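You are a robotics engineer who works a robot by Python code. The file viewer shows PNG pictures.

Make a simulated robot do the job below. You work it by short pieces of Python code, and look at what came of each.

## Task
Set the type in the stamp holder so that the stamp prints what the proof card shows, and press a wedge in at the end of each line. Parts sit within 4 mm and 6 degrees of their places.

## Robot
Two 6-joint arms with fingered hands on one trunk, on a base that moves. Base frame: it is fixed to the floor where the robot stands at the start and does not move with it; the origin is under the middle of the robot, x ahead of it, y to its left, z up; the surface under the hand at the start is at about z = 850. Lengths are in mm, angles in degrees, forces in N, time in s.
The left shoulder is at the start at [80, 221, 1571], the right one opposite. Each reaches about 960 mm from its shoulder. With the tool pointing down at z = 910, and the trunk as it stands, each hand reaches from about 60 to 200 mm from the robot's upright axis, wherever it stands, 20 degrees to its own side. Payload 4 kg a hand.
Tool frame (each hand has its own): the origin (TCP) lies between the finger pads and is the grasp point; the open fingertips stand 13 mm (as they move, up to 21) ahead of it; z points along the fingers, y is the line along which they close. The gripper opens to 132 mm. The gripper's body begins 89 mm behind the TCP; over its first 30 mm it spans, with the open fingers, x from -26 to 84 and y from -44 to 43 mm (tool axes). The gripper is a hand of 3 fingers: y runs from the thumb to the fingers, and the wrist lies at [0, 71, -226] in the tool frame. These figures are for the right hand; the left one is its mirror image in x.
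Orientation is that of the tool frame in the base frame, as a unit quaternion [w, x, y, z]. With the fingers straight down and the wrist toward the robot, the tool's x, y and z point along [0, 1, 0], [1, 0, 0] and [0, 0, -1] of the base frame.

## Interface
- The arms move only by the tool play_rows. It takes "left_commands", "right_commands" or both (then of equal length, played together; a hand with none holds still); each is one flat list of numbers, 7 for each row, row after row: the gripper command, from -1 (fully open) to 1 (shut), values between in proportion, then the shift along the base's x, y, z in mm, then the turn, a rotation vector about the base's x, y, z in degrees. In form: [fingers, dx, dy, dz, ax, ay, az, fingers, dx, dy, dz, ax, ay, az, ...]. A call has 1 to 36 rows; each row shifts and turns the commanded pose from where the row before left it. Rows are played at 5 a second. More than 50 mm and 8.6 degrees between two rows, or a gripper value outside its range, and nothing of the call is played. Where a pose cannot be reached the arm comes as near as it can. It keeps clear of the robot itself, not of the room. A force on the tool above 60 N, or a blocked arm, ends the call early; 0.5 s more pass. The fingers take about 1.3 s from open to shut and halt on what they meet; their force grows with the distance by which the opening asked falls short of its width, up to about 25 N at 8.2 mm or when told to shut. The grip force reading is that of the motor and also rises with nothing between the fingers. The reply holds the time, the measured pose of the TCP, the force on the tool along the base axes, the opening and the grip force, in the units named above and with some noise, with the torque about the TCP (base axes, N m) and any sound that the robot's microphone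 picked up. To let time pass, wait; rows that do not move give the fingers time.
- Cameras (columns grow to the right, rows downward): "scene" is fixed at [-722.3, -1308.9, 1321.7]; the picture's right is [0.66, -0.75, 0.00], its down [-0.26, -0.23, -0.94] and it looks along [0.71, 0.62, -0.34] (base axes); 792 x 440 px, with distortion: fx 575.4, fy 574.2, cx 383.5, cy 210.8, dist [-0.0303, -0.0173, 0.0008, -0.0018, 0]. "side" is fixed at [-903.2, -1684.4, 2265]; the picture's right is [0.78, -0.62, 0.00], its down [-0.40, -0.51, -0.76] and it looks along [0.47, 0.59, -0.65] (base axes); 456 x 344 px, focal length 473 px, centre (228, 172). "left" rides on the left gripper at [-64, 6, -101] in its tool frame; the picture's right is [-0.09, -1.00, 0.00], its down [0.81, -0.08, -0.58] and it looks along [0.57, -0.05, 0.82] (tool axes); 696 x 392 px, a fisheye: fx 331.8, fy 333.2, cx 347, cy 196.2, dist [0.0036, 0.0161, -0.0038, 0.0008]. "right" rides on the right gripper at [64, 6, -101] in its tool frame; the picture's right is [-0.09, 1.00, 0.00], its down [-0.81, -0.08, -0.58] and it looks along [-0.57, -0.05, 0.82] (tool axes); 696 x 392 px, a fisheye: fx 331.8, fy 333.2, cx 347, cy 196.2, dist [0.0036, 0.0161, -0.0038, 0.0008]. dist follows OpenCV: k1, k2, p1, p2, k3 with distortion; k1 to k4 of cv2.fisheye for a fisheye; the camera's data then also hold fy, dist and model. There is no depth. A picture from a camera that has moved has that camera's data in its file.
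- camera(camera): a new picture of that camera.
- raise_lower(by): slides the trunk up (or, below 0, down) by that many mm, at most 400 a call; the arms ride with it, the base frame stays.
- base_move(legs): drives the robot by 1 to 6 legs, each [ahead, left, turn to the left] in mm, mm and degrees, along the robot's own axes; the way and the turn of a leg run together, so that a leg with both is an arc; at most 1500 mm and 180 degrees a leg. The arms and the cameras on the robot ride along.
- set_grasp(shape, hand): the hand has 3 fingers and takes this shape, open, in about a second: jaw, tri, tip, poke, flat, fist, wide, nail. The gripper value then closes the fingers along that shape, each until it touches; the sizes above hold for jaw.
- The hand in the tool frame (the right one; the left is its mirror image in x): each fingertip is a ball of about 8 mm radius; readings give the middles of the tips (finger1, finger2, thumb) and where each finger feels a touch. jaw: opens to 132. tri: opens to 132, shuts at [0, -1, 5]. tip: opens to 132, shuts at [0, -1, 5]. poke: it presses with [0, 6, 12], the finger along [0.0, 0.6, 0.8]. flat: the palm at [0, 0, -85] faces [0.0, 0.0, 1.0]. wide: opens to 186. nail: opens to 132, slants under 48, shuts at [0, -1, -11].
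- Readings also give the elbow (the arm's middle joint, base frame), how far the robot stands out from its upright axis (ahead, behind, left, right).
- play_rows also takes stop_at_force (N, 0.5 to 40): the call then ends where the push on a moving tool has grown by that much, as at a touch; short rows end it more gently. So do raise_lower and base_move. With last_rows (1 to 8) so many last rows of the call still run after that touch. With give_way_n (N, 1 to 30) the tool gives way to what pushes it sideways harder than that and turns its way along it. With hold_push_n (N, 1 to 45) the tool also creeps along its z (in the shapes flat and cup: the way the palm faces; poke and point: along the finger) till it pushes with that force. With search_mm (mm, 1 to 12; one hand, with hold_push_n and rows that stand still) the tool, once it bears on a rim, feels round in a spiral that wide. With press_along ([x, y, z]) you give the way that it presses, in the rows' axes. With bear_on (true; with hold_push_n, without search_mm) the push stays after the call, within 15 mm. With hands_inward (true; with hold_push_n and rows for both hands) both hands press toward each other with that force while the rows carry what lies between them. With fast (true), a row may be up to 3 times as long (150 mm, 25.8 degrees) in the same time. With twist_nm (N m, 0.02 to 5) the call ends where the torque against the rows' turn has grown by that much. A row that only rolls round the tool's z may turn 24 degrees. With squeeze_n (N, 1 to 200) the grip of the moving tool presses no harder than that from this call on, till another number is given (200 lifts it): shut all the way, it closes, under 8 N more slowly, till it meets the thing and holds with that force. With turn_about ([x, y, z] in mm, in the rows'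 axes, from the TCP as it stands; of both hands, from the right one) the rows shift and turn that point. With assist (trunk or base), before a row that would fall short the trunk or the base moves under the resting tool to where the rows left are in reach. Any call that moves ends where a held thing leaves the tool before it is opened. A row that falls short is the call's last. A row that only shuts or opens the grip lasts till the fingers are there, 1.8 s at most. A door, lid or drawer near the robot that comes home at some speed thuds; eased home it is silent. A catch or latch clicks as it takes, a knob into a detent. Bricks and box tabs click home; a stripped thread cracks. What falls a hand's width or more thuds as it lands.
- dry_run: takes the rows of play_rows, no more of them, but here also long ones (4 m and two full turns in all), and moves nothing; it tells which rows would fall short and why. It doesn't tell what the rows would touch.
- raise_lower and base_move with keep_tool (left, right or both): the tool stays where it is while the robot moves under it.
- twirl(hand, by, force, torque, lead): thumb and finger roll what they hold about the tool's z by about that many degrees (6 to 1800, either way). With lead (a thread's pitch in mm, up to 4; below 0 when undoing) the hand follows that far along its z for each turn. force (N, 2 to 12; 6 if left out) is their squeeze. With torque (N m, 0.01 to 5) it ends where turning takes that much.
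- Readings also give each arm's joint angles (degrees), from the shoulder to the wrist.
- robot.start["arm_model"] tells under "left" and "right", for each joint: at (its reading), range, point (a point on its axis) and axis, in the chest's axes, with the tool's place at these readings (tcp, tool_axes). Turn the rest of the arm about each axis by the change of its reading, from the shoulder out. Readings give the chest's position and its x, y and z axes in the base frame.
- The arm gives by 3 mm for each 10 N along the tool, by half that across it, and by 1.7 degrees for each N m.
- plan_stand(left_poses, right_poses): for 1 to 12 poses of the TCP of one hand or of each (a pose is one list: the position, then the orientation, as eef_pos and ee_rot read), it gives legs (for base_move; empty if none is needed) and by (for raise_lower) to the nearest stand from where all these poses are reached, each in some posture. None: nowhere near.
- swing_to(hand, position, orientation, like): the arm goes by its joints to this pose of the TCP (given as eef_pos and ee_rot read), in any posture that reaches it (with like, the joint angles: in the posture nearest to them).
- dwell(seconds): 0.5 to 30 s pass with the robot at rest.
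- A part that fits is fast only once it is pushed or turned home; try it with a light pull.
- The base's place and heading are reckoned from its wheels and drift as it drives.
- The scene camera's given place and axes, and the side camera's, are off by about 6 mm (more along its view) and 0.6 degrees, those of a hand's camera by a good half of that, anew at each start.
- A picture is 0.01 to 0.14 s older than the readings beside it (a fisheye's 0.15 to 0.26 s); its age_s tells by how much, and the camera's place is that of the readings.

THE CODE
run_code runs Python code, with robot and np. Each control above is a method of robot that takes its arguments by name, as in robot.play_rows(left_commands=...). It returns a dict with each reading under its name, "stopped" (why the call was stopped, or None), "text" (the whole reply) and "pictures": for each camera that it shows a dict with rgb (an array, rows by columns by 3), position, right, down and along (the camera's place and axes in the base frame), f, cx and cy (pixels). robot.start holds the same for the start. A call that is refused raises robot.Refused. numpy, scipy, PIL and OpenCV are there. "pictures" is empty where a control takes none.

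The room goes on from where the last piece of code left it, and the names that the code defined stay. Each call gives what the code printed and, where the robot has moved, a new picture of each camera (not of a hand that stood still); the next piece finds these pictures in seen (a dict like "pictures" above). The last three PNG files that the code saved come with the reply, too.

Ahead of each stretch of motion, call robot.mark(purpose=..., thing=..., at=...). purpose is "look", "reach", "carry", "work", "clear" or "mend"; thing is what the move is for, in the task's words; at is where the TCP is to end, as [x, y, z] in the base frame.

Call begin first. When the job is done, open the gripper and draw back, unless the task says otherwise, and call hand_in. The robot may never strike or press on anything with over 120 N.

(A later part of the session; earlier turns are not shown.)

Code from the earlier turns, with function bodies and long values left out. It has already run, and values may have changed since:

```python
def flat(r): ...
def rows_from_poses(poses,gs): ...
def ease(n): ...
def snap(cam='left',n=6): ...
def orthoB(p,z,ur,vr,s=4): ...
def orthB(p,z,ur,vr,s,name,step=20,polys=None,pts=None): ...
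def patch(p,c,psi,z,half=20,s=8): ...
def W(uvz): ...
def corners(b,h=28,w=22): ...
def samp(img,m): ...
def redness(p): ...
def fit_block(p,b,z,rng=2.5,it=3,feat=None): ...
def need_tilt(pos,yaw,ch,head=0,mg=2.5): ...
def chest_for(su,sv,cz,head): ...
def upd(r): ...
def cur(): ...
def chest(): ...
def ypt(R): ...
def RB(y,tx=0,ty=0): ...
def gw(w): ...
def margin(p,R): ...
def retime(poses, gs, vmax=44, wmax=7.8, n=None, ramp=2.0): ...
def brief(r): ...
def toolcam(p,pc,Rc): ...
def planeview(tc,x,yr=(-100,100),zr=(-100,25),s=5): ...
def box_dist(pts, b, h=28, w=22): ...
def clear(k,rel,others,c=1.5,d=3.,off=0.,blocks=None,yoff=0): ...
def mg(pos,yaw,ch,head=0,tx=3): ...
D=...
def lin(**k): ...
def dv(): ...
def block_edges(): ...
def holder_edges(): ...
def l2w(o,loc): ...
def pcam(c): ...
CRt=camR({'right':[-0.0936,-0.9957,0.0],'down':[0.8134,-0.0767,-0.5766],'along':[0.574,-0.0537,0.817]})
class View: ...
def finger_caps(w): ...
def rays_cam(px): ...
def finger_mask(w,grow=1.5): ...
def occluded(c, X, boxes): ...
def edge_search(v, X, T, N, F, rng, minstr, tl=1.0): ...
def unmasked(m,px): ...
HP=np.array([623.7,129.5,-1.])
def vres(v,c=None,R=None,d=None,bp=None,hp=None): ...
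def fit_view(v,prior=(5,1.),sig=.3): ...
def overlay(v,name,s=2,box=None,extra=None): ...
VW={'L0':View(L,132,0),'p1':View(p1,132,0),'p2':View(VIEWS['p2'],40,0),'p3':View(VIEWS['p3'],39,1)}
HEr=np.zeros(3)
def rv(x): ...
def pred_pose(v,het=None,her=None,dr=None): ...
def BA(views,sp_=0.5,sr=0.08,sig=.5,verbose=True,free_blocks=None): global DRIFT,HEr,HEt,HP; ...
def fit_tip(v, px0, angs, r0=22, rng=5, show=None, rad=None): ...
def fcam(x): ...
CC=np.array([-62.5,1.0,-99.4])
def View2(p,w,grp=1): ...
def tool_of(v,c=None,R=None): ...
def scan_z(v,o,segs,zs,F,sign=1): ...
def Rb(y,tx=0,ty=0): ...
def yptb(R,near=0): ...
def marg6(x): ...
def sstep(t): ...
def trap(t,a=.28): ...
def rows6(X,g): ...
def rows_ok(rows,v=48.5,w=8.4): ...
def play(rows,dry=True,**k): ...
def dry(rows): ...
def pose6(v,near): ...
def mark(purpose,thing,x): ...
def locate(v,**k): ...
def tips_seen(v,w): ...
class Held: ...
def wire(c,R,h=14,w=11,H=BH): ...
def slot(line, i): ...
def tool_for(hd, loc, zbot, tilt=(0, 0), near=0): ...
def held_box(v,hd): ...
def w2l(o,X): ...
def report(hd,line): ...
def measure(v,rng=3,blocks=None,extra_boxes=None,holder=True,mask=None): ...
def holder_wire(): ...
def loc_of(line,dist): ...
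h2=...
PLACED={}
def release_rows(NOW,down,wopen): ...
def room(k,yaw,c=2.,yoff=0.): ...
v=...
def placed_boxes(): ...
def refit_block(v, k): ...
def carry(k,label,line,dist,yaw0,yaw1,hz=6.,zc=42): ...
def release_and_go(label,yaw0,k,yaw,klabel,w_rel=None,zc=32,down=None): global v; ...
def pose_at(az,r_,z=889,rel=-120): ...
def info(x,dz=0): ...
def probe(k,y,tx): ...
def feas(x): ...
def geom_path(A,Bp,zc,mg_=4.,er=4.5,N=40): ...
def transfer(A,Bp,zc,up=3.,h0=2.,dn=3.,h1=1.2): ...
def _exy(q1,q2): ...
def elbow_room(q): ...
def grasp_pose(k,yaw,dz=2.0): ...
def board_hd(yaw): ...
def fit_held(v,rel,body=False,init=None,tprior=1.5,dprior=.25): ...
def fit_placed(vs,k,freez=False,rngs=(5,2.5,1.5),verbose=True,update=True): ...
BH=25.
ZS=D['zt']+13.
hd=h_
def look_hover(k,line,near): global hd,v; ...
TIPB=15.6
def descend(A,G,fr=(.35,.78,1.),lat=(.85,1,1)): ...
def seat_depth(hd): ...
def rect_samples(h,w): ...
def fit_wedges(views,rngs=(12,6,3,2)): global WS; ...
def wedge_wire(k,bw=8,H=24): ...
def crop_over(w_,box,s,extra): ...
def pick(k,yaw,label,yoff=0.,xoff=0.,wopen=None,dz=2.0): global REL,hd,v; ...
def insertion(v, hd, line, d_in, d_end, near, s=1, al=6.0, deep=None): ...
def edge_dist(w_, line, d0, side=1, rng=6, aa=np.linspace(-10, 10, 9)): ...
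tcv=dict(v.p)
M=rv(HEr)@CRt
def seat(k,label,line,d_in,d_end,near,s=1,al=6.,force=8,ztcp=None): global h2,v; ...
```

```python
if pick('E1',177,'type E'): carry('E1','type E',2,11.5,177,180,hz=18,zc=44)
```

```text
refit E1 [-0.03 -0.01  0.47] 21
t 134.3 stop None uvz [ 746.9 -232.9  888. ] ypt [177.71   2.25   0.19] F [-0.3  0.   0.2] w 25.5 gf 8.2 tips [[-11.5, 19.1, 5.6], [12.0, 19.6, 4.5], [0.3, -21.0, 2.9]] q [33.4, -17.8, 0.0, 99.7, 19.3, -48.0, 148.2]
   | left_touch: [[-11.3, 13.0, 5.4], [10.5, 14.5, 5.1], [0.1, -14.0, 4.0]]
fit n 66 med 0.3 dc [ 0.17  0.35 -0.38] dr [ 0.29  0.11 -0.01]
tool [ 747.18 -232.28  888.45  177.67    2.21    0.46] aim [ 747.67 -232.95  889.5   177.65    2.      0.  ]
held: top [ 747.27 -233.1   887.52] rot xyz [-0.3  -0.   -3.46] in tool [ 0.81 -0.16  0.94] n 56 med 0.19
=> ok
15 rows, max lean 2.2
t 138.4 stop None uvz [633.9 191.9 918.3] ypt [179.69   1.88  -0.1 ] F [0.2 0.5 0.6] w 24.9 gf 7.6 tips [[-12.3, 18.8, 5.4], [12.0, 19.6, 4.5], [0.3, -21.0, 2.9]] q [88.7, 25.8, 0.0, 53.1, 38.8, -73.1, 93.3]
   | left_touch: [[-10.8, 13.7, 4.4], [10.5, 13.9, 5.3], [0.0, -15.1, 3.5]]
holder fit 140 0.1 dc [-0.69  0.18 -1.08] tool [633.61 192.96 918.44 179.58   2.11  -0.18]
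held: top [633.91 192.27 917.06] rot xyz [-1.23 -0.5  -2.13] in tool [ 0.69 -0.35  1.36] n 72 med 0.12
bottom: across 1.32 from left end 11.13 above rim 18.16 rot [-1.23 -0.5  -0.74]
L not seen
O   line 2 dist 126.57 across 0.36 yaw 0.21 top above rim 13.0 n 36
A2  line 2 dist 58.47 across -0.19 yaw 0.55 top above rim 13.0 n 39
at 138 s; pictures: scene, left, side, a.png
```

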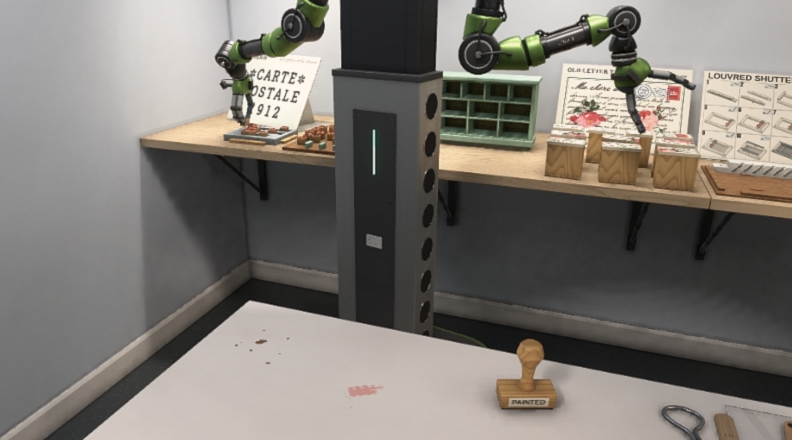

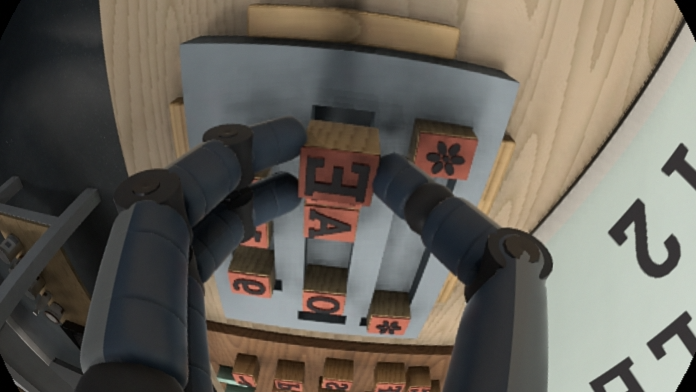

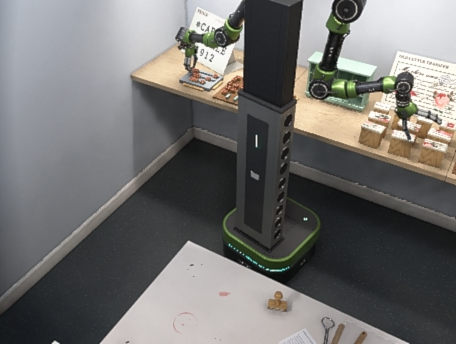

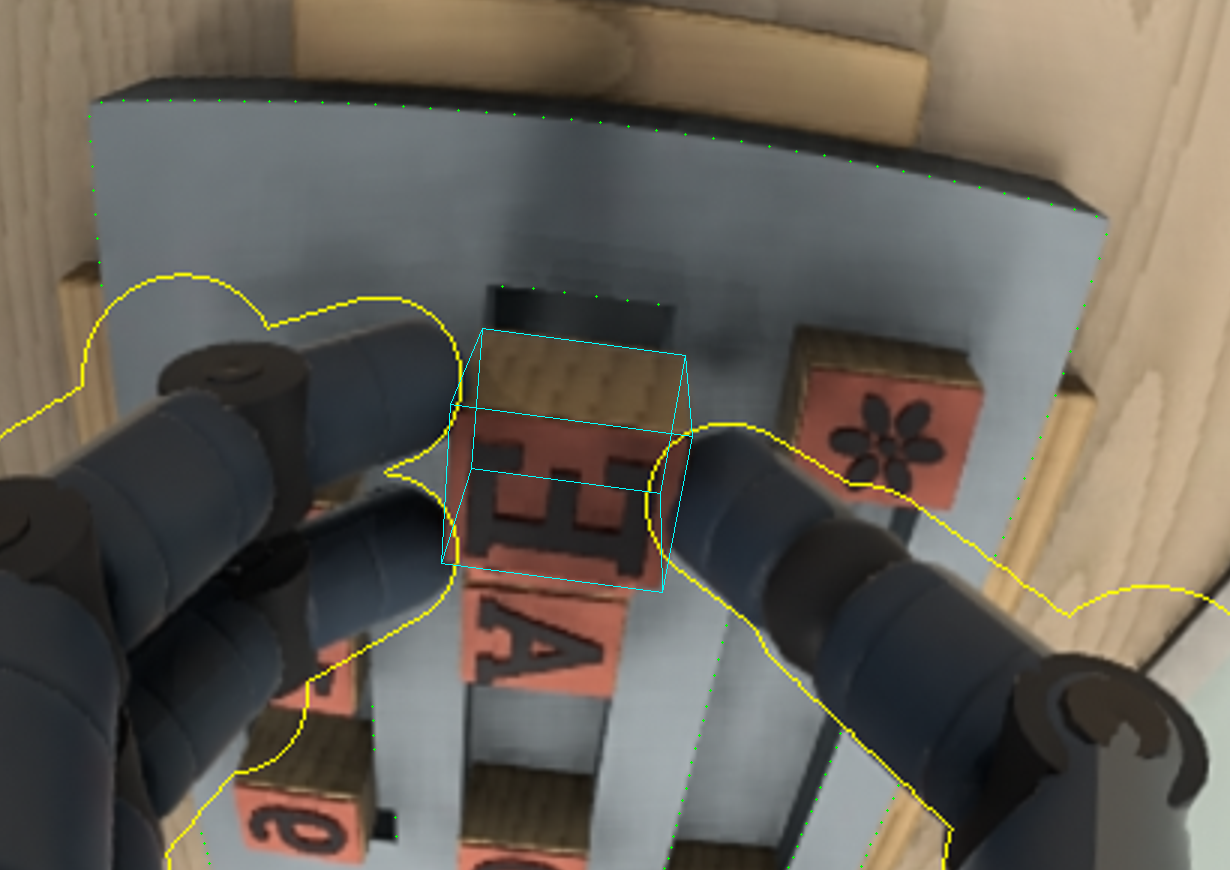

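```python
def finish(label,near,k,yaw,klabel,ztcp=None,w_rel=None):
    z=pose6(v,near)[2]; zmin=D['zt']+TIPB+.3 if ztcp is None else ZS+ztcp
    down=min(z-zmin,h2.c[2]-ZS-.3); return release_and_go(label,near,k,yaw,klabel,down=max(0,float(down)),w_rel=w_rel)
if seat('E1','type E',2,(11.0,13.2),13.2,180,ztcp=5.5): finish('type E',180,'T2',177,'type T',ztcp=5.5)
```

```text
t 141.8 stop None uvz [630.5 189.8 891.4] ypt [-179.45    2.71   -1.35] F [ 2.5 -0.4  0.8] w 24.8 gf 8.0 tips [[-12.3, 18.8, 5.4], [12.0, 19.6, 4.5], [-1.0, -20.4, 4.4]] q [88.5, 26.3, 0.0, 47.6, 39.1, -67.5, 90.4]
   | left_touch: [[-11.1, 12.9, 5.5], [9.8, 13.2, 5.1], [0.0, -14.9, 4.4]]
holder fit 131 0.11 tool [632.35 190.12 891.91 180.57   3.02  -1.37] aim [632.44 190.34 891.94 180.37   2.57  -1.43]
held: top [632.55 189.41 890.5 ] rot xyz [-0.04  0.47 -1.27] in tool [ 0.75 -0.27  1.37] n 41 med 0.09
bottom: across -0.39 from left end 13.5 above rim -8.4 rot [-0.04  0.47  0.12]
seated depth 8.4 slip 0.1 (2, 13.477653694356817)
12 rows, max lean 3.0 room [[], [('M', 1.3)]]
t 143.6 stop None uvz [630.5 190.  891.2] ypt [-179.45    2.61   -1.42] F [ 0.1  0.4 -0.3] w 30.4 gf 0.0 tips [[-12.2, 24.0, 5.4], [12.6, 22.8, 4.2], [0.1, -23.6, 4.1]] q [88.4, 26.3, 0.0, 47.5, 39.1, -67.4, 90.5]
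   | left_touch: [-, -, [0.1, -32.1, -1.2]]
t 147.1 stop None uvz [ 646.3 -145.1  910.4] ypt [177.72   1.65   0.05] F [ 0.4  0.1 -1. ] w 31.8 gf 0.1 tips [[-12.1, 24.7, 4.6], [11.5, 24.2, 4.7], [0.4, -24.6, 3.3]] q [65.5, -23.1, 0.0, 107.4, 34.5, -64.8, 115.0]
fit n 156 med 0.27 dc [ 0.24 -0.19  0.42] dr [ 0.01  0.16 -0.03]
tool [ 645.64 -144.34  913.29  177.56    1.83    0.03] aim [ 645.74 -144.25  912.5   177.82    2.      0.  ]
at 147 s; pictures: scene, left, side, b.png
```

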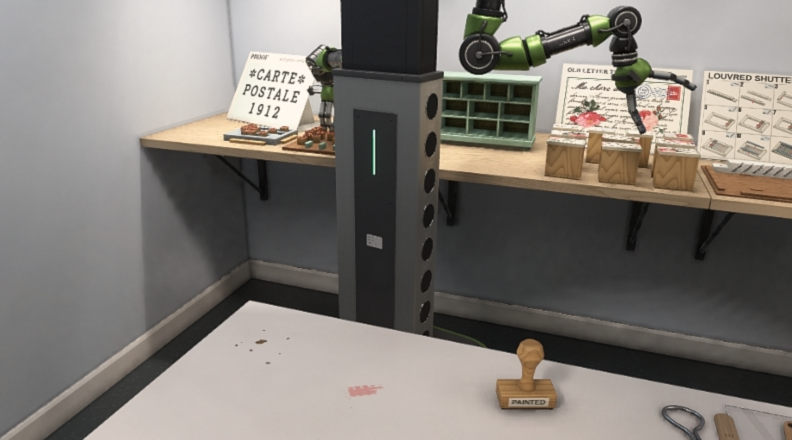

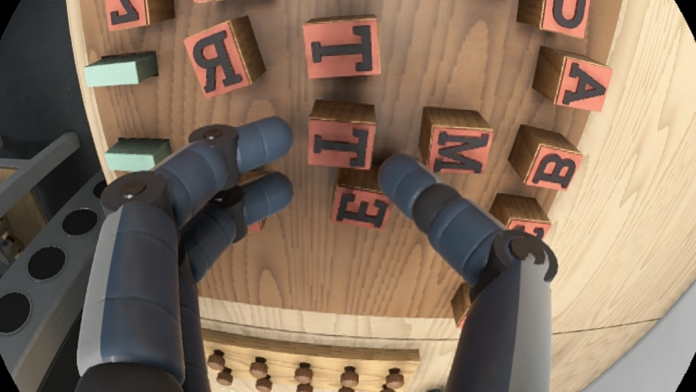

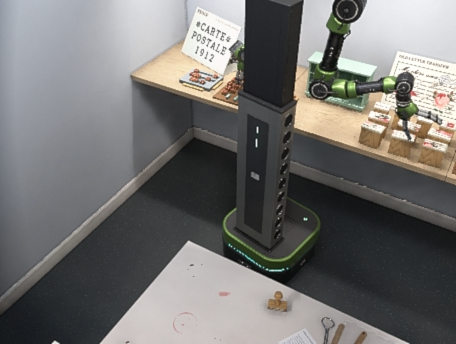

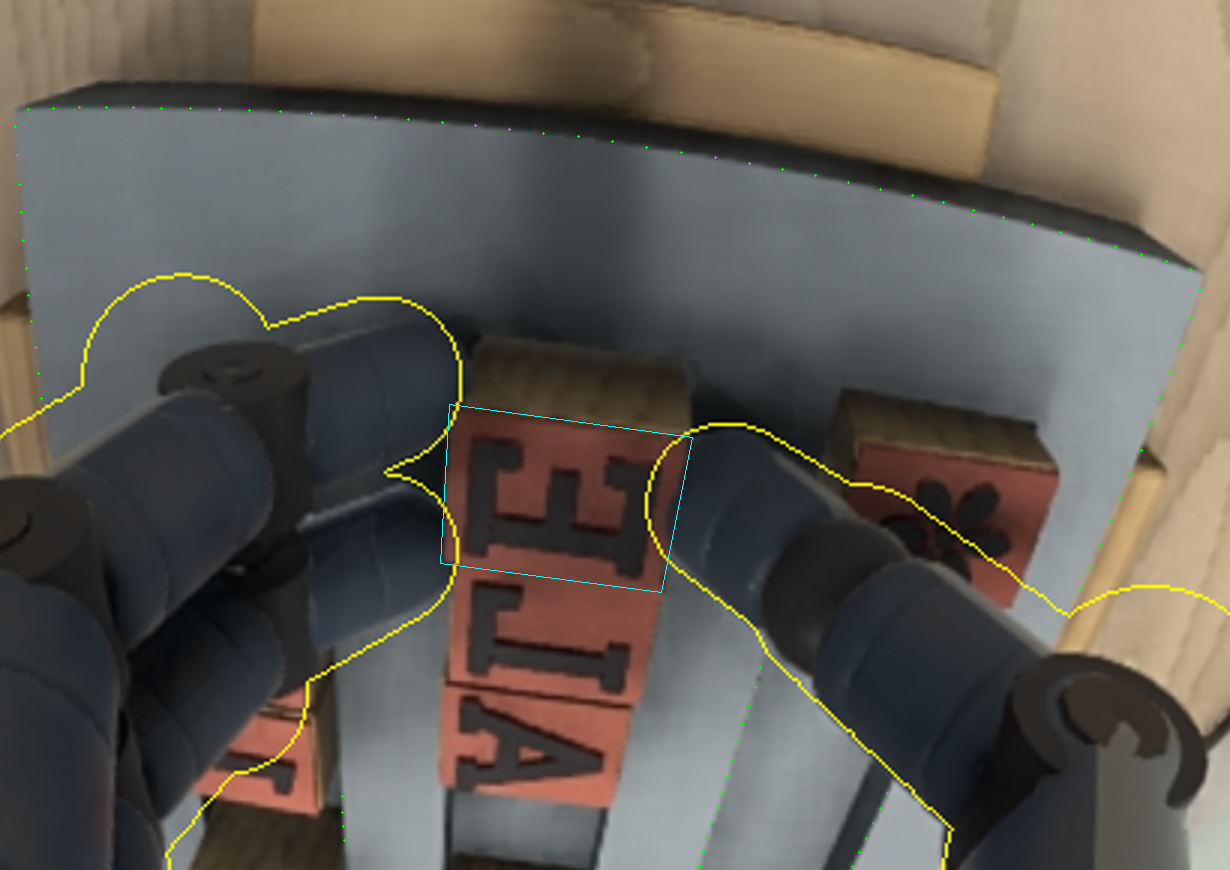

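```python
if pick('T2',177,'type T',yoff=.5): carry('T2','type T',2,88,177,180,hz=7)
```

```text
refit T2 [-0.03 -0.08  0.14] 21
t 149.1 stop None uvz [ 644.9 -145.1  886.7] ypt [178.2    1.74   0.11] F [-0.  -0.3  0.4] w 24.8 gf 7.7 tips [[-12.5, 20.2, 5.7], [12.3, 20.0, 4.8], [0.0, -19.5, 4.0]] q [65.6, -22.3, 0.0, 102.8, 35.5, -61.4, 112.9]
   | left_touch: [[-10.9, 13.9, 4.9], [10.2, 13.4, 5.0], [0.5, -13.9, 4.3]]
fit n 132 med 0.35 dc [-1.18  0.26 -1.03] dr [0.03 0.24 0.08]
tool [ 645.17 -143.51  888.22  178.07    1.84    0.09] aim [ 645.21 -144.31  889.52  177.96    2.      0.  ]
held: top [ 644.71 -144.52  887.39] rot xyz [-0.07 -0.05 -2.16] in tool [1.02 0.4  0.84] n 56 med 0.13
=> ok
12 rows, max lean 1.9
t 152.7 stop None uvz [634.1 115.3 906. ] ypt [178.71   1.85  -0.25] F [ 0.3  0.4 -0.4] w 24.8 gf 7.9 tips [[-12.5, 20.2, 5.7], [12.3, 20.0, 4.8], [0.0, -19.5, 4.0]] q [86.8, 12.2, 0.0, 71.1, 38.2, -75.7, 96.9]
   | left_touch: [[-10.8, 13.5, 5.0], [11.0, 13.9, 4.3], [-0.6, -14.5, 3.6]]
holder fit 134 0.1 dc [-0.04  0.32 -1.13] tool [632.59 116.12 907.07 178.69   1.84  -0.3 ]
held: top [632.1  115.09 906.09] rot xyz [-0.52 -0.33 -1.43] in tool [1.04 0.44 0.99] n 86 med 0.08
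bottom: across 1.32 from left end 88.01 above rim 7.19 rot [-0.52 -0.33 -0.04]
L   line 2 dist 35.68 across 0.5 yaw 0.09 top above rim 13.0 n 28
O   line 2 dist 126.49 across 0.35 yaw 0.15 top above rim 13.0 n 29
A2  line 2 dist 58.34 across -0.22 yaw 0.21 top above rim 13.0 n 33
E1 not seen
at 153 s; pictures: scene, left, side, a.png
```

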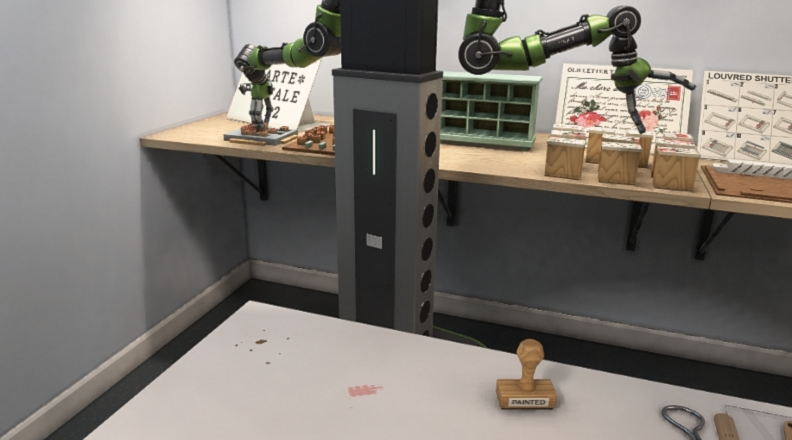

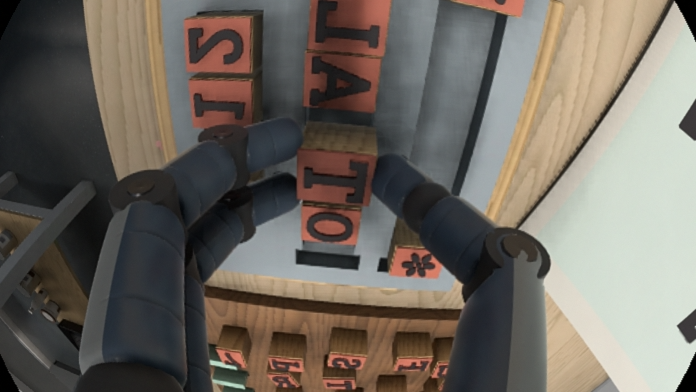

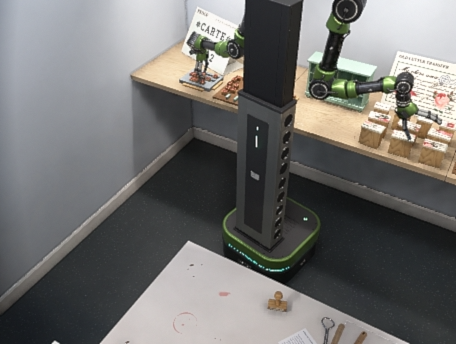

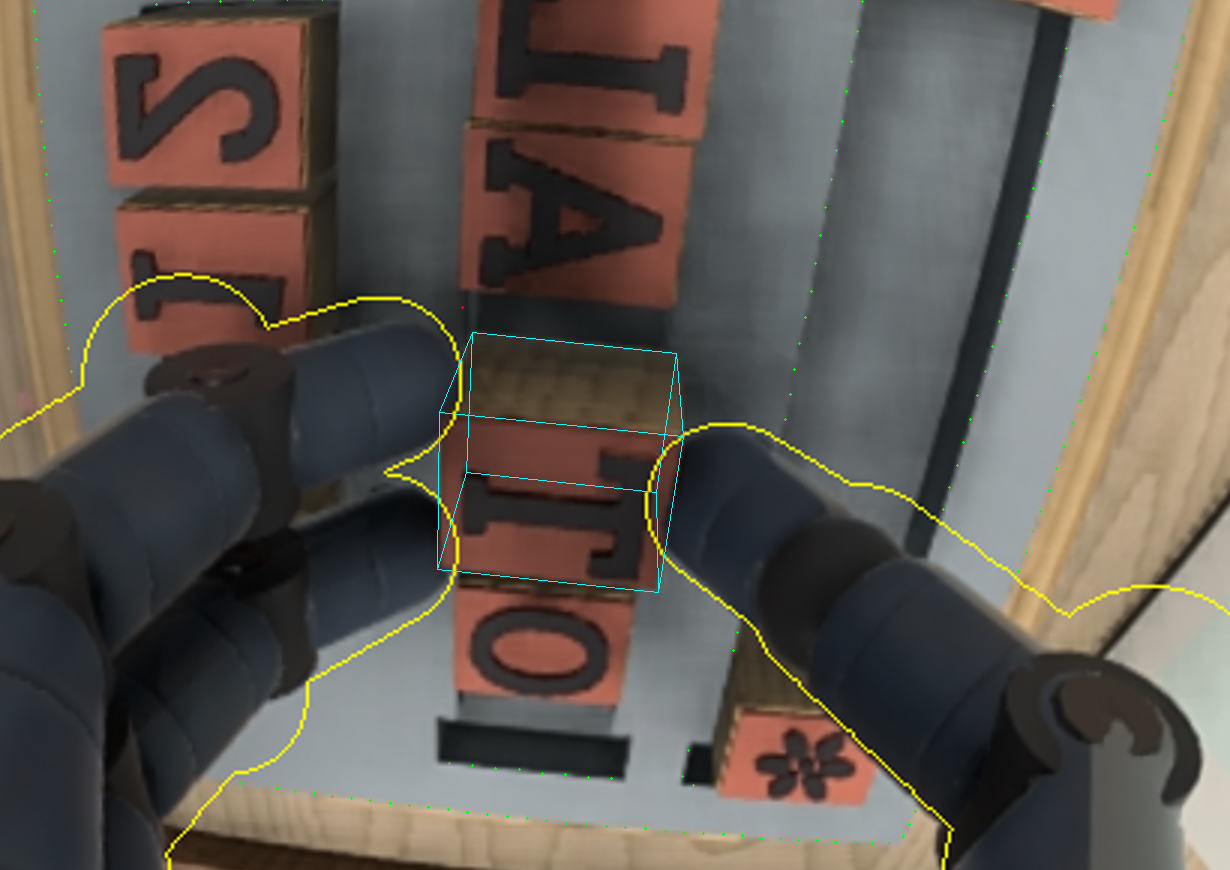

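```python
ok=seat('T2','type T',2,85.5,76.4,180,ztcp=4)
for o in ('L','A2'): fit_placed([v],o)
```

```text
t 155.5 stop None uvz [630.3 127.6 890.4] ypt [178.97   2.27  -0.66] F [ 1.4 -0.5 -0.2] w 24.7 gf 7.7 tips [[-12.5, 20.2, 5.7], [12.3, 20.0, 4.8], [0.0, -19.5, 4.0]] q [87.1, 14.5, 0.0, 65.1, 38.4, -72.7, 94.2]
   | left_touch: [[-11.1, 13.9, 5.0], [11.4, 13.5, 4.7], [-0.4, -14.0, 3.0]]
holder fit 134 0.1 tool [631.03 125.57 890.03 178.9    2.16  -0.79] aim [631.7  127.52 890.41 178.75   2.17  -0.82]
held: top [630.64 124.16 888.87] rot xyz [ 0.18 -0.1  -1.32] in tool [1.43 0.32 1.15] n 56 med 0.13
bottom: across -0.46 from left end 78.67 above rim -10.04 rot [ 0.18 -0.1   0.08]
seated depth 9.9 slip 0.4 (2, 78.75389646226677)
L   line 2 dist 34.22 across 0.31 yaw 0.29 top above rim 12.99 n 40
A2  line 2 dist 58.39 across 0.37 yaw 0.32 top above rim 13.0 n 14
at 156 s; pictures: scene, left, side, b.png
```

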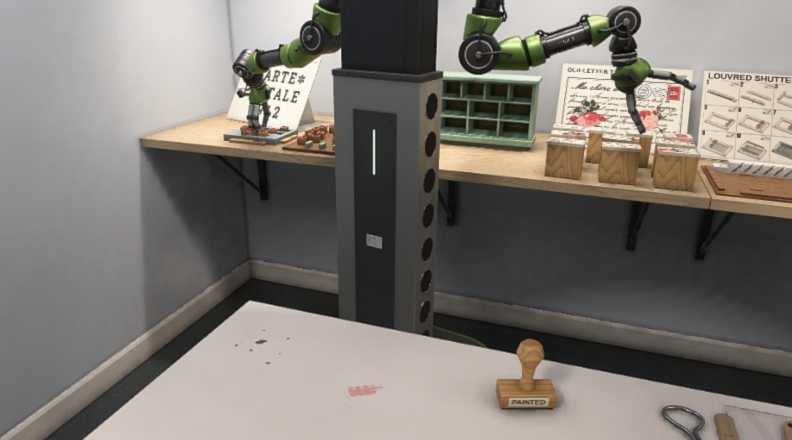

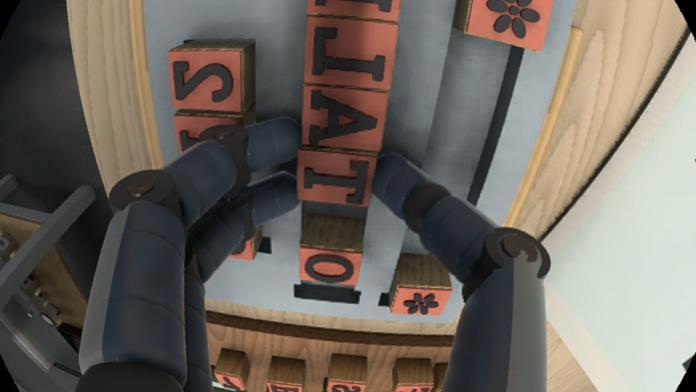

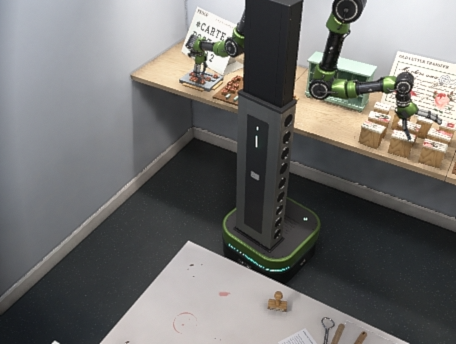

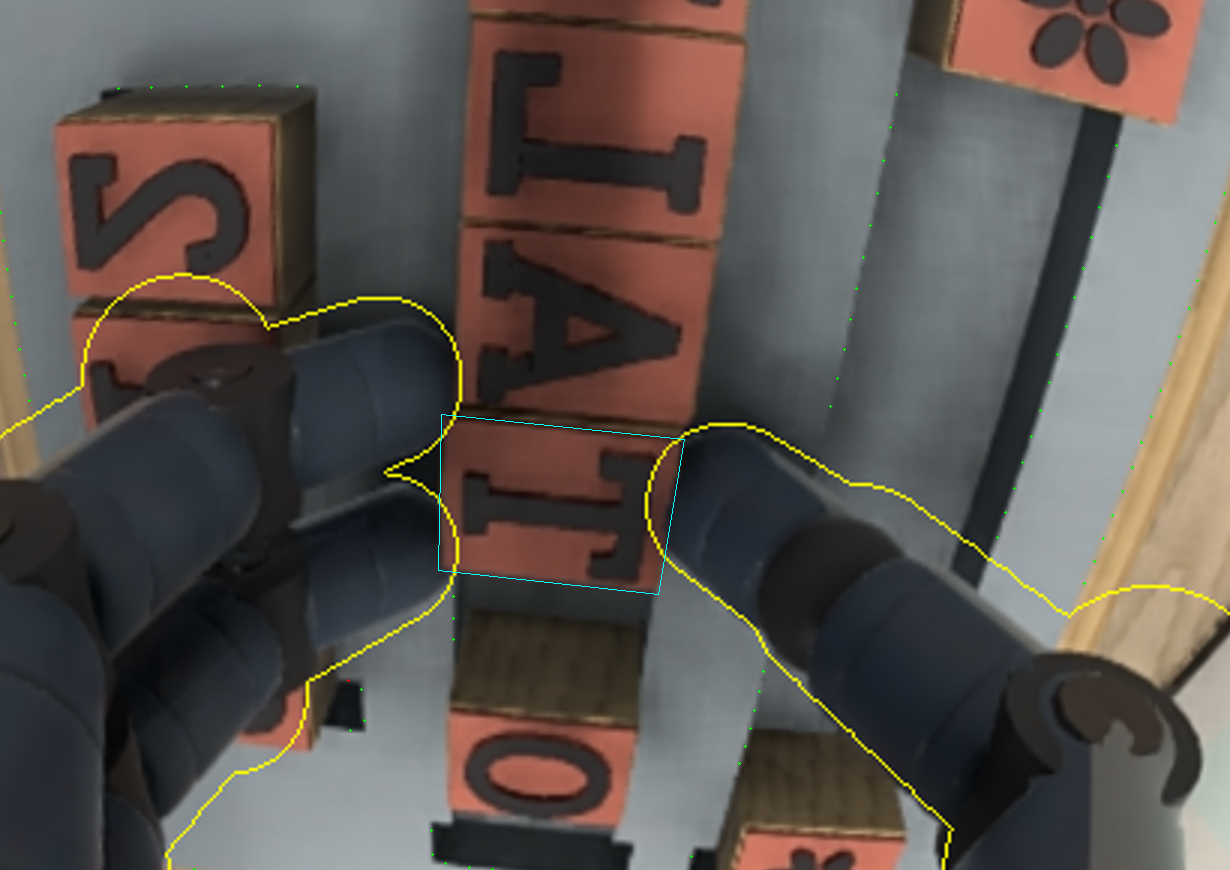

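```python
PLACED['A2']=(2,56.4); PLACED['E1']=(2,12.2)
finish('type T',180,'E2',171,'type E',ztcp=4)
```

```text
11 rows, max lean 2.2 room [[], []]
t 157.0 stop None uvz [630.5 127.9 890.6] ypt [178.97   2.24  -0.82] F [ 3.  -0.5  1.8] w 30.1 gf 0.0 tips [[-12.2, 21.5, 4.9], [11.9, 24.4, 5.2], [0.2, -24.0, 4.1]] q [87.0, 14.6, 0.0, 65.1, 38.3, -72.6, 94.3]
   | left_touch: [[-11.0, 36.2, 2.6], -, -]
t 160.4 stop None uvz [ 658.3 -176.3  912.2] ypt [171.57   1.81   0.12] F [ 0.   0.3 -0.1] w 31.1 gf 0.1 tips [[-11.5, 24.5, 5.3], [11.9, 24.4, 5.2], [-0.1, -24.1, 3.7]] q [58.4, -24.8, 0.0, 108.6, 34.1, -63.9, 115.5]
fit n 91 med 0.22 dc [ 0.05 -0.01  0.79] dr [-0.03  0.07 -0.02]
tool [ 657.53 -176.8   913.53  171.41    1.95    0.01] aim [ 657.4  -177.22  912.5   171.28    2.      0.  ]
at 160 s; pictures: scene, left, side
```

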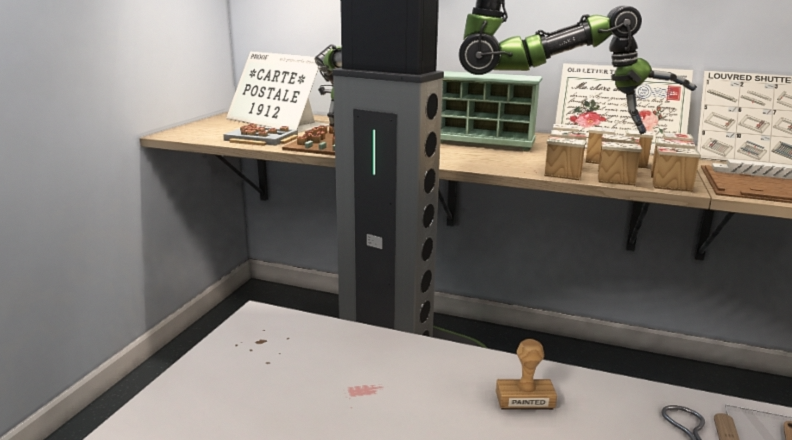

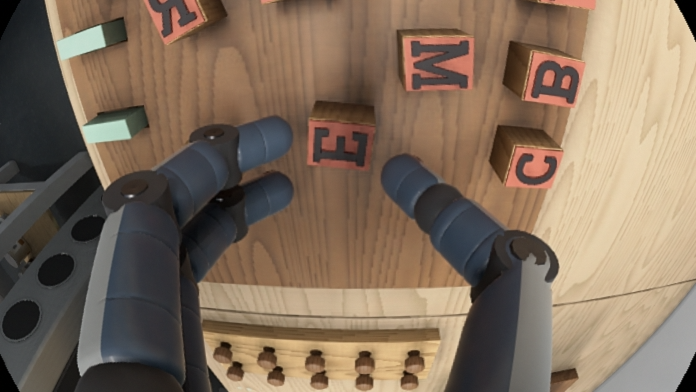

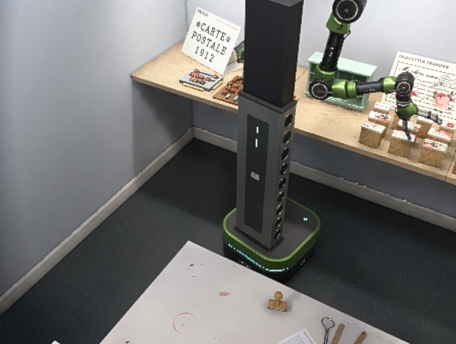

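```python
if pick('E2',171,'type E',xoff=.7,dz=2.4): carry('E2','type E',1,42,171,180,hz=7)
```

```text
refit E2 [-0.08 -0.06  0.07] 22
t 162.8 stop None uvz [ 656.9 -177.5  888.9] ypt [171.57   1.81   0.12] F [-0.6 -0.4  0.5] w 24.1 gf 8.1 tips [[-12.0, 19.4, 4.1], [12.6, 20.5, 4.7], [0.2, -21.2, 3.8]] q [58.4, -24.2, 0.0, 104.2, 35.2, -60.8, 113.1]
   | left_touch: [[-10.7, 13.3, 5.4], [8.7, 13.4, 4.7], [0.0, -13.4, 3.6]]
fit n 66 med 0.17 dc [-0.89  0.87 -0.99] dr [ 0.05  0.06 -0.12]
tool [ 656.29 -177.87  889.11  171.38    1.99    0.08] aim [ 657.21 -177.97  889.9   171.35    2.      0.  ]
held: top [ 656.39 -177.39  887.56] rot xyz [ -0.25   0.01 -10.29] in tool [-0.49 -0.08  1.55] n 54 med 0.15
=> ok
13 rows, max lean 2.0
t 166.7 stop None uvz [679.4 160.7 906.5] ypt [-179.64    2.23   -0.02] F [-0.1 -1.4  0.4] w 24.1 gf 7.7 tips [[-12.0, 19.4, 4.1], [12.6, 20.5, 4.7], [0.2, -21.2, 3.8]] q [82.7, 22.8, 0.0, 55.8, 38.2, -68.7, 98.7]
   | left_touch: [[-10.1, 12.6, 5.4], [8.9, 14.1, 4.7], [-0.6, -14.6, 4.2]]
holder fit 80 0.05 dc [-0.63  1.17 -0.55] tool [680.88 161.15 906.65 180.4    2.29  -0.2 ]
held: top [681.   161.82 904.95] rot xyz [-1.22 -0.16 -1.55] in tool [-0.66 -0.2   1.69] n 82 med 0.1
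bottom: across 1.0 from left end 40.41 above rim 6.05 rot [-1.22 -0.16 -0.15]
*b  line 1 dist 146.38 across -0.08 yaw 0.42 top above rim 13.0 n 38
*a  line 1 dist 11.28 across 0.54 yaw 0.23 top above rim 13.0 n 32
at 167 s; pictures: scene, left, side, a.png
```

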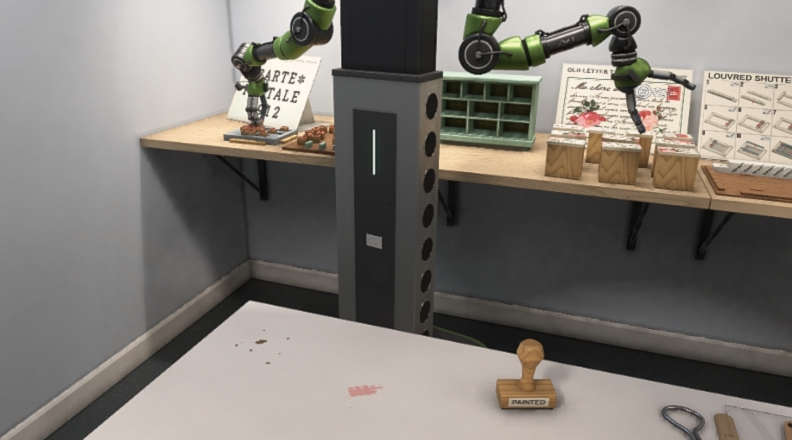

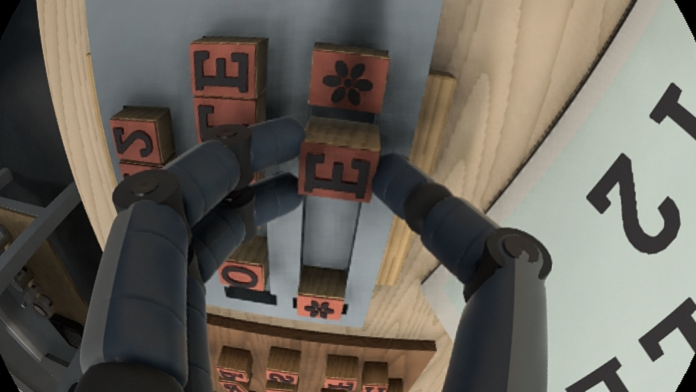

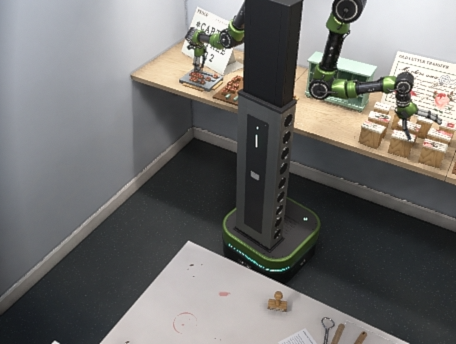

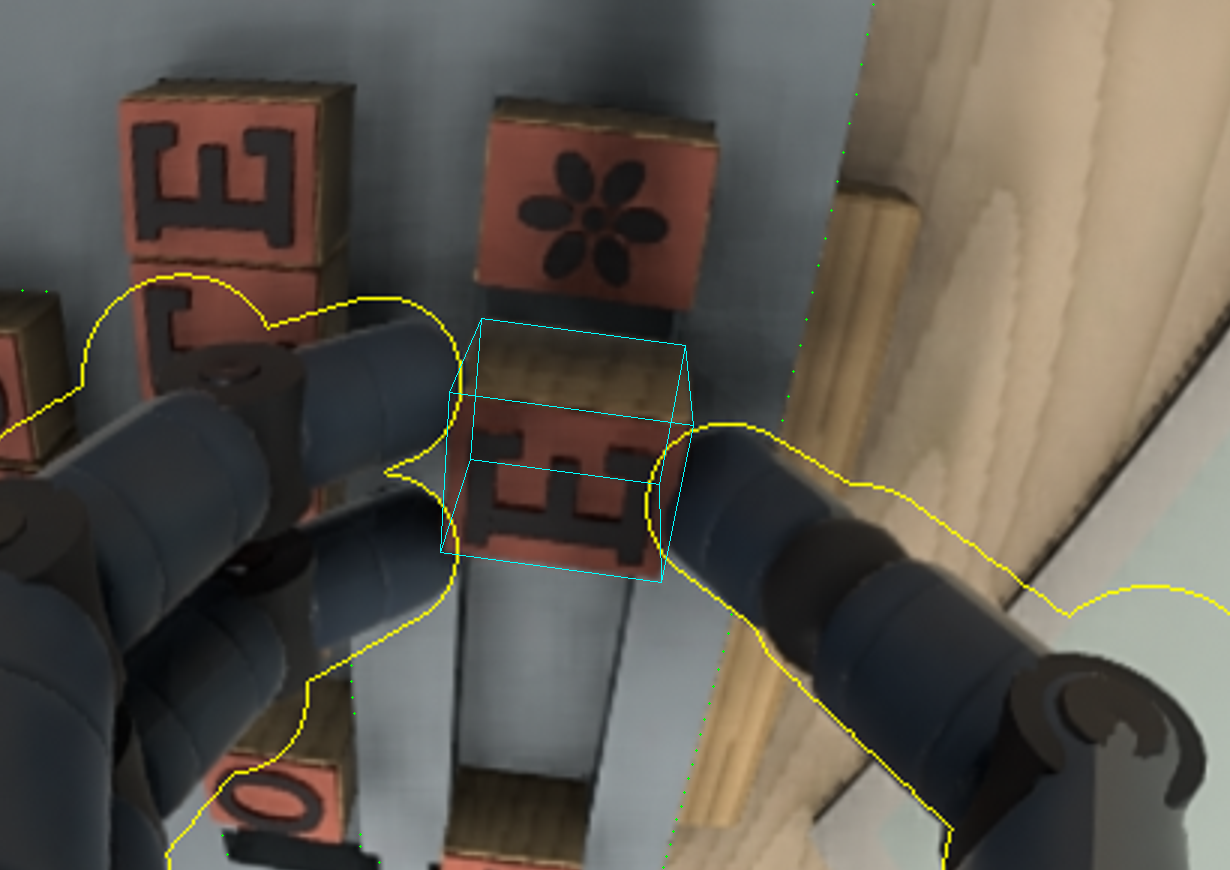

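```python
if seat('E2','type E',1,39,32.4,180,ztcp=5.5): finish('type E',180,'T1',187,'type T',ztcp=5.5)
```

```text
t 169.3 stop None uvz [679.5 165.7 893.4] ypt [-179.46    2.17   -1.17] F [-0.4  0.3  0. ] w 24.1 gf 8.6 tips [[-12.0, 19.4, 4.1], [12.6, 20.5, 4.7], [0.2, -21.2, 3.8]] q [82.9, 24.1, 0.0, 51.3, 39.1, -65.4, 95.8]
   | left_touch: [[-10.8, 13.3, 5.2], [8.9, 14.6, 4.9], [-0.6, -13.7, 4.7]]
holder fit 84 0.05 tool [680.28 165.52 892.97 180.55   2.18  -1.33] aim [680.13 168.62 891.9  180.61   2.4   -1.42]
held: top [680.21 165.88 891.02] rot xyz [ 0.6  -0.15 -1.55] in tool [-0.31 -0.01  1.95] n 53 med 0.17
bottom: across 0.11 from left end 35.58 above rim -7.88 rot [ 0.6  -0.15 -0.16]
seated depth 7.6 slip 0.5 (1, 35.843029928515904)
11 rows, max lean 2.2 room [[('R', 0.6)], []]
t 170.2 stop None uvz [679.7 166.1 893.7] ypt [-179.36    2.04   -1.39] F [ 1.  -0.4  1.2] w 30.3 gf 0.1 tips [[-12.5, 23.5, 4.8], [12.5, 22.5, 4.9], [-0.4, -24.0, 4.1]] q [82.9, 24.1, 0.0, 51.3, 39.0, -65.3, 95.8]
   | left_touch: [[-11.5, 35.3, 5.1], -, -]
t 173.6 stop None uvz [ 643.8 -100.   912.5] ypt [-173.1     1.63    0.17] F [0.7 0.5 0.5] w 32.1 gf 0.1 tips [[-12.0, 23.9, 4.8], [11.9, 23.9, 5.2], [-0.2, -25.3, 4.3]] q [70.4, -19.4, 0.0, 104.9, 32.9, -63.4, 119.7]
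fit n 174 med 0.26 dc [-0.29 -1.37  0.48] dr [-0.15  0.14 -0.06]
tool [ 643.45 -102.28  913.16  186.79    1.71   -0.06] aim [ 644.54 -104.11  912.5   187.15    2.      0.  ]
at 174 s; pictures: scene, left, side, b.png
```

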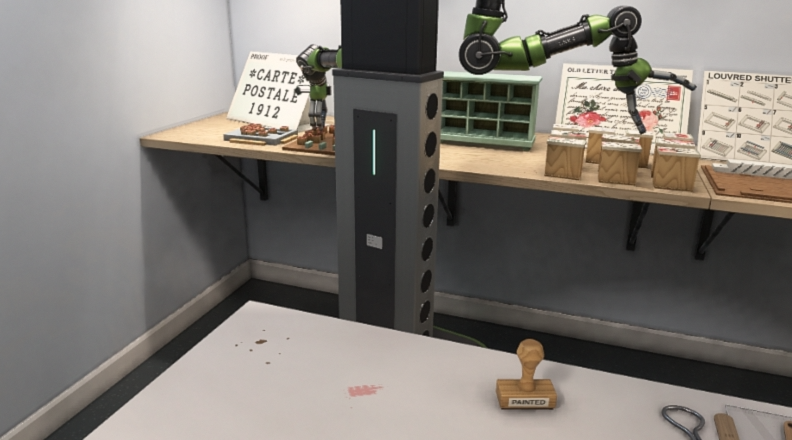

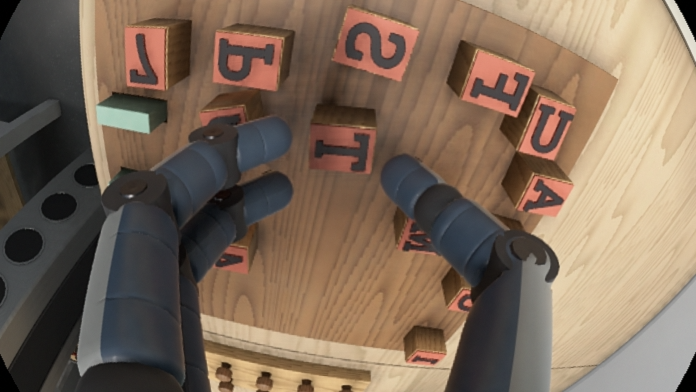

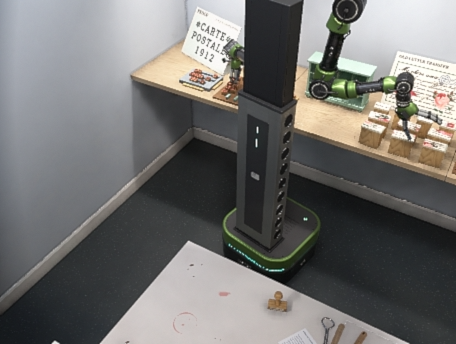

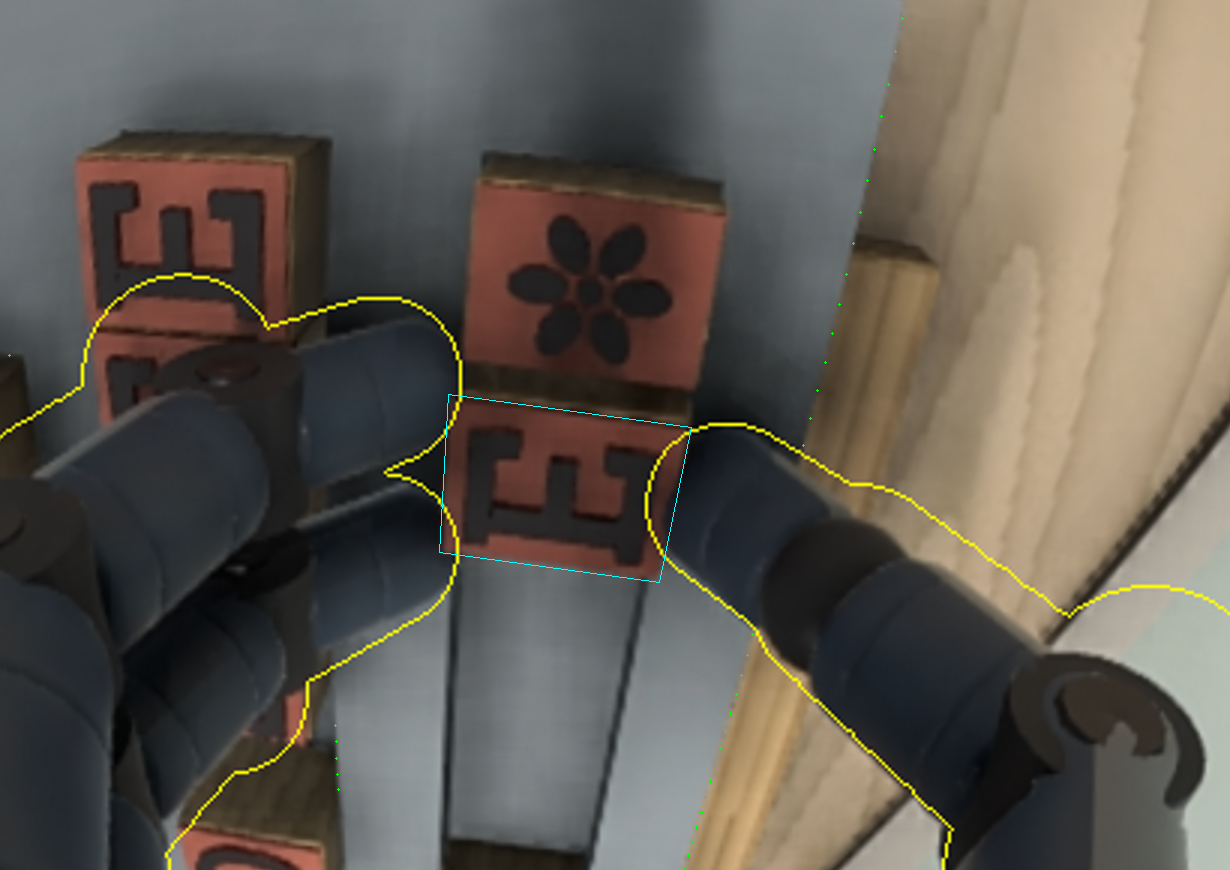

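```python
if pick('T1',187,'type T',xoff=.3,yoff=-.5,dz=2.4): carry('T1','type T',1,66,187,180,hz=7)
```

```text
refit T1 [-0.19 -0.02 -0.52] 16
t 175.7 stop None uvz [ 643.6 -104.4  888.1] ypt [-173.1     2.18    0.37] F [-0.7 -0.5 -0.2] w 26.1 gf 7.9 tips [[-12.2, 20.5, 4.7], [11.5, 19.4, 4.8], [0.4, -20.7, 1.8]] q [69.6, -18.6, 0.0, 100.4, 33.2, -60.2, 118.4]
   | left_touch: [[-10.0, 14.3, 5.3], [11.2, 13.4, 4.1], [0.4, -14.0, 3.6]]
fit n 140 med 0.3 dc [-1.62  0.26 -0.96] dr [-0.08  0.05 -0.06]
tool [ 643.98 -103.35  889.46  186.8     2.19    0.1 ] aim [ 644.88 -104.37  889.88  186.64    2.      0.  ]
held: top [ 644.42 -104.91  887.37] rot xyz [-0.02 -0.06  7.12] in tool [ 1.6  -0.34  2.09] n 53 med 0.16
=> ok
11 rows, max lean 2.3
t 179.3 stop None uvz [678.8 136.5 906.5] ypt [178.28   2.44   0.31] F [-0.1 -0.6  0. ] w 25.5 gf 7.7 tips [[-12.2, 20.5, 4.7], [11.5, 20.2, 5.2], [-0.1, -20.4, 4.6]] q [82.0, 19.1, 0.0, 61.4, 37.8, -71.3, 99.3]
   | left_touch: [[-10.4, 13.8, 5.0], [10.4, 12.9, 5.6], [0.6, -14.2, 4.6]]
holder fit 78 0.05 dc [-1.16 -1.11 -0.9 ] tool [679.64 137.99 906.97 178.45   2.25   0.14]
held: top [679.69 136.5  904.77] rot xyz [-0.67 -0.33 -0.46] in tool [ 1.48 -0.18  2.2 ] n 82 med 0.12
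bottom: across 0.39 from left end 65.51 above rim 5.86 rot [-0.67 -0.33  0.94]
*b  line 1 dist 146.71 across -0.29 yaw 0.11 top above rim 13.0 n 38
*a  line 1 dist 11.21 across 0.36 yaw 0.03 top above rim 13.0 n 26
E2  line 1 dist 34.65 across -0.28 yaw -0.25 top above rim 13.0 n 35
at 179 s; pictures: scene, left, side, a.png
```

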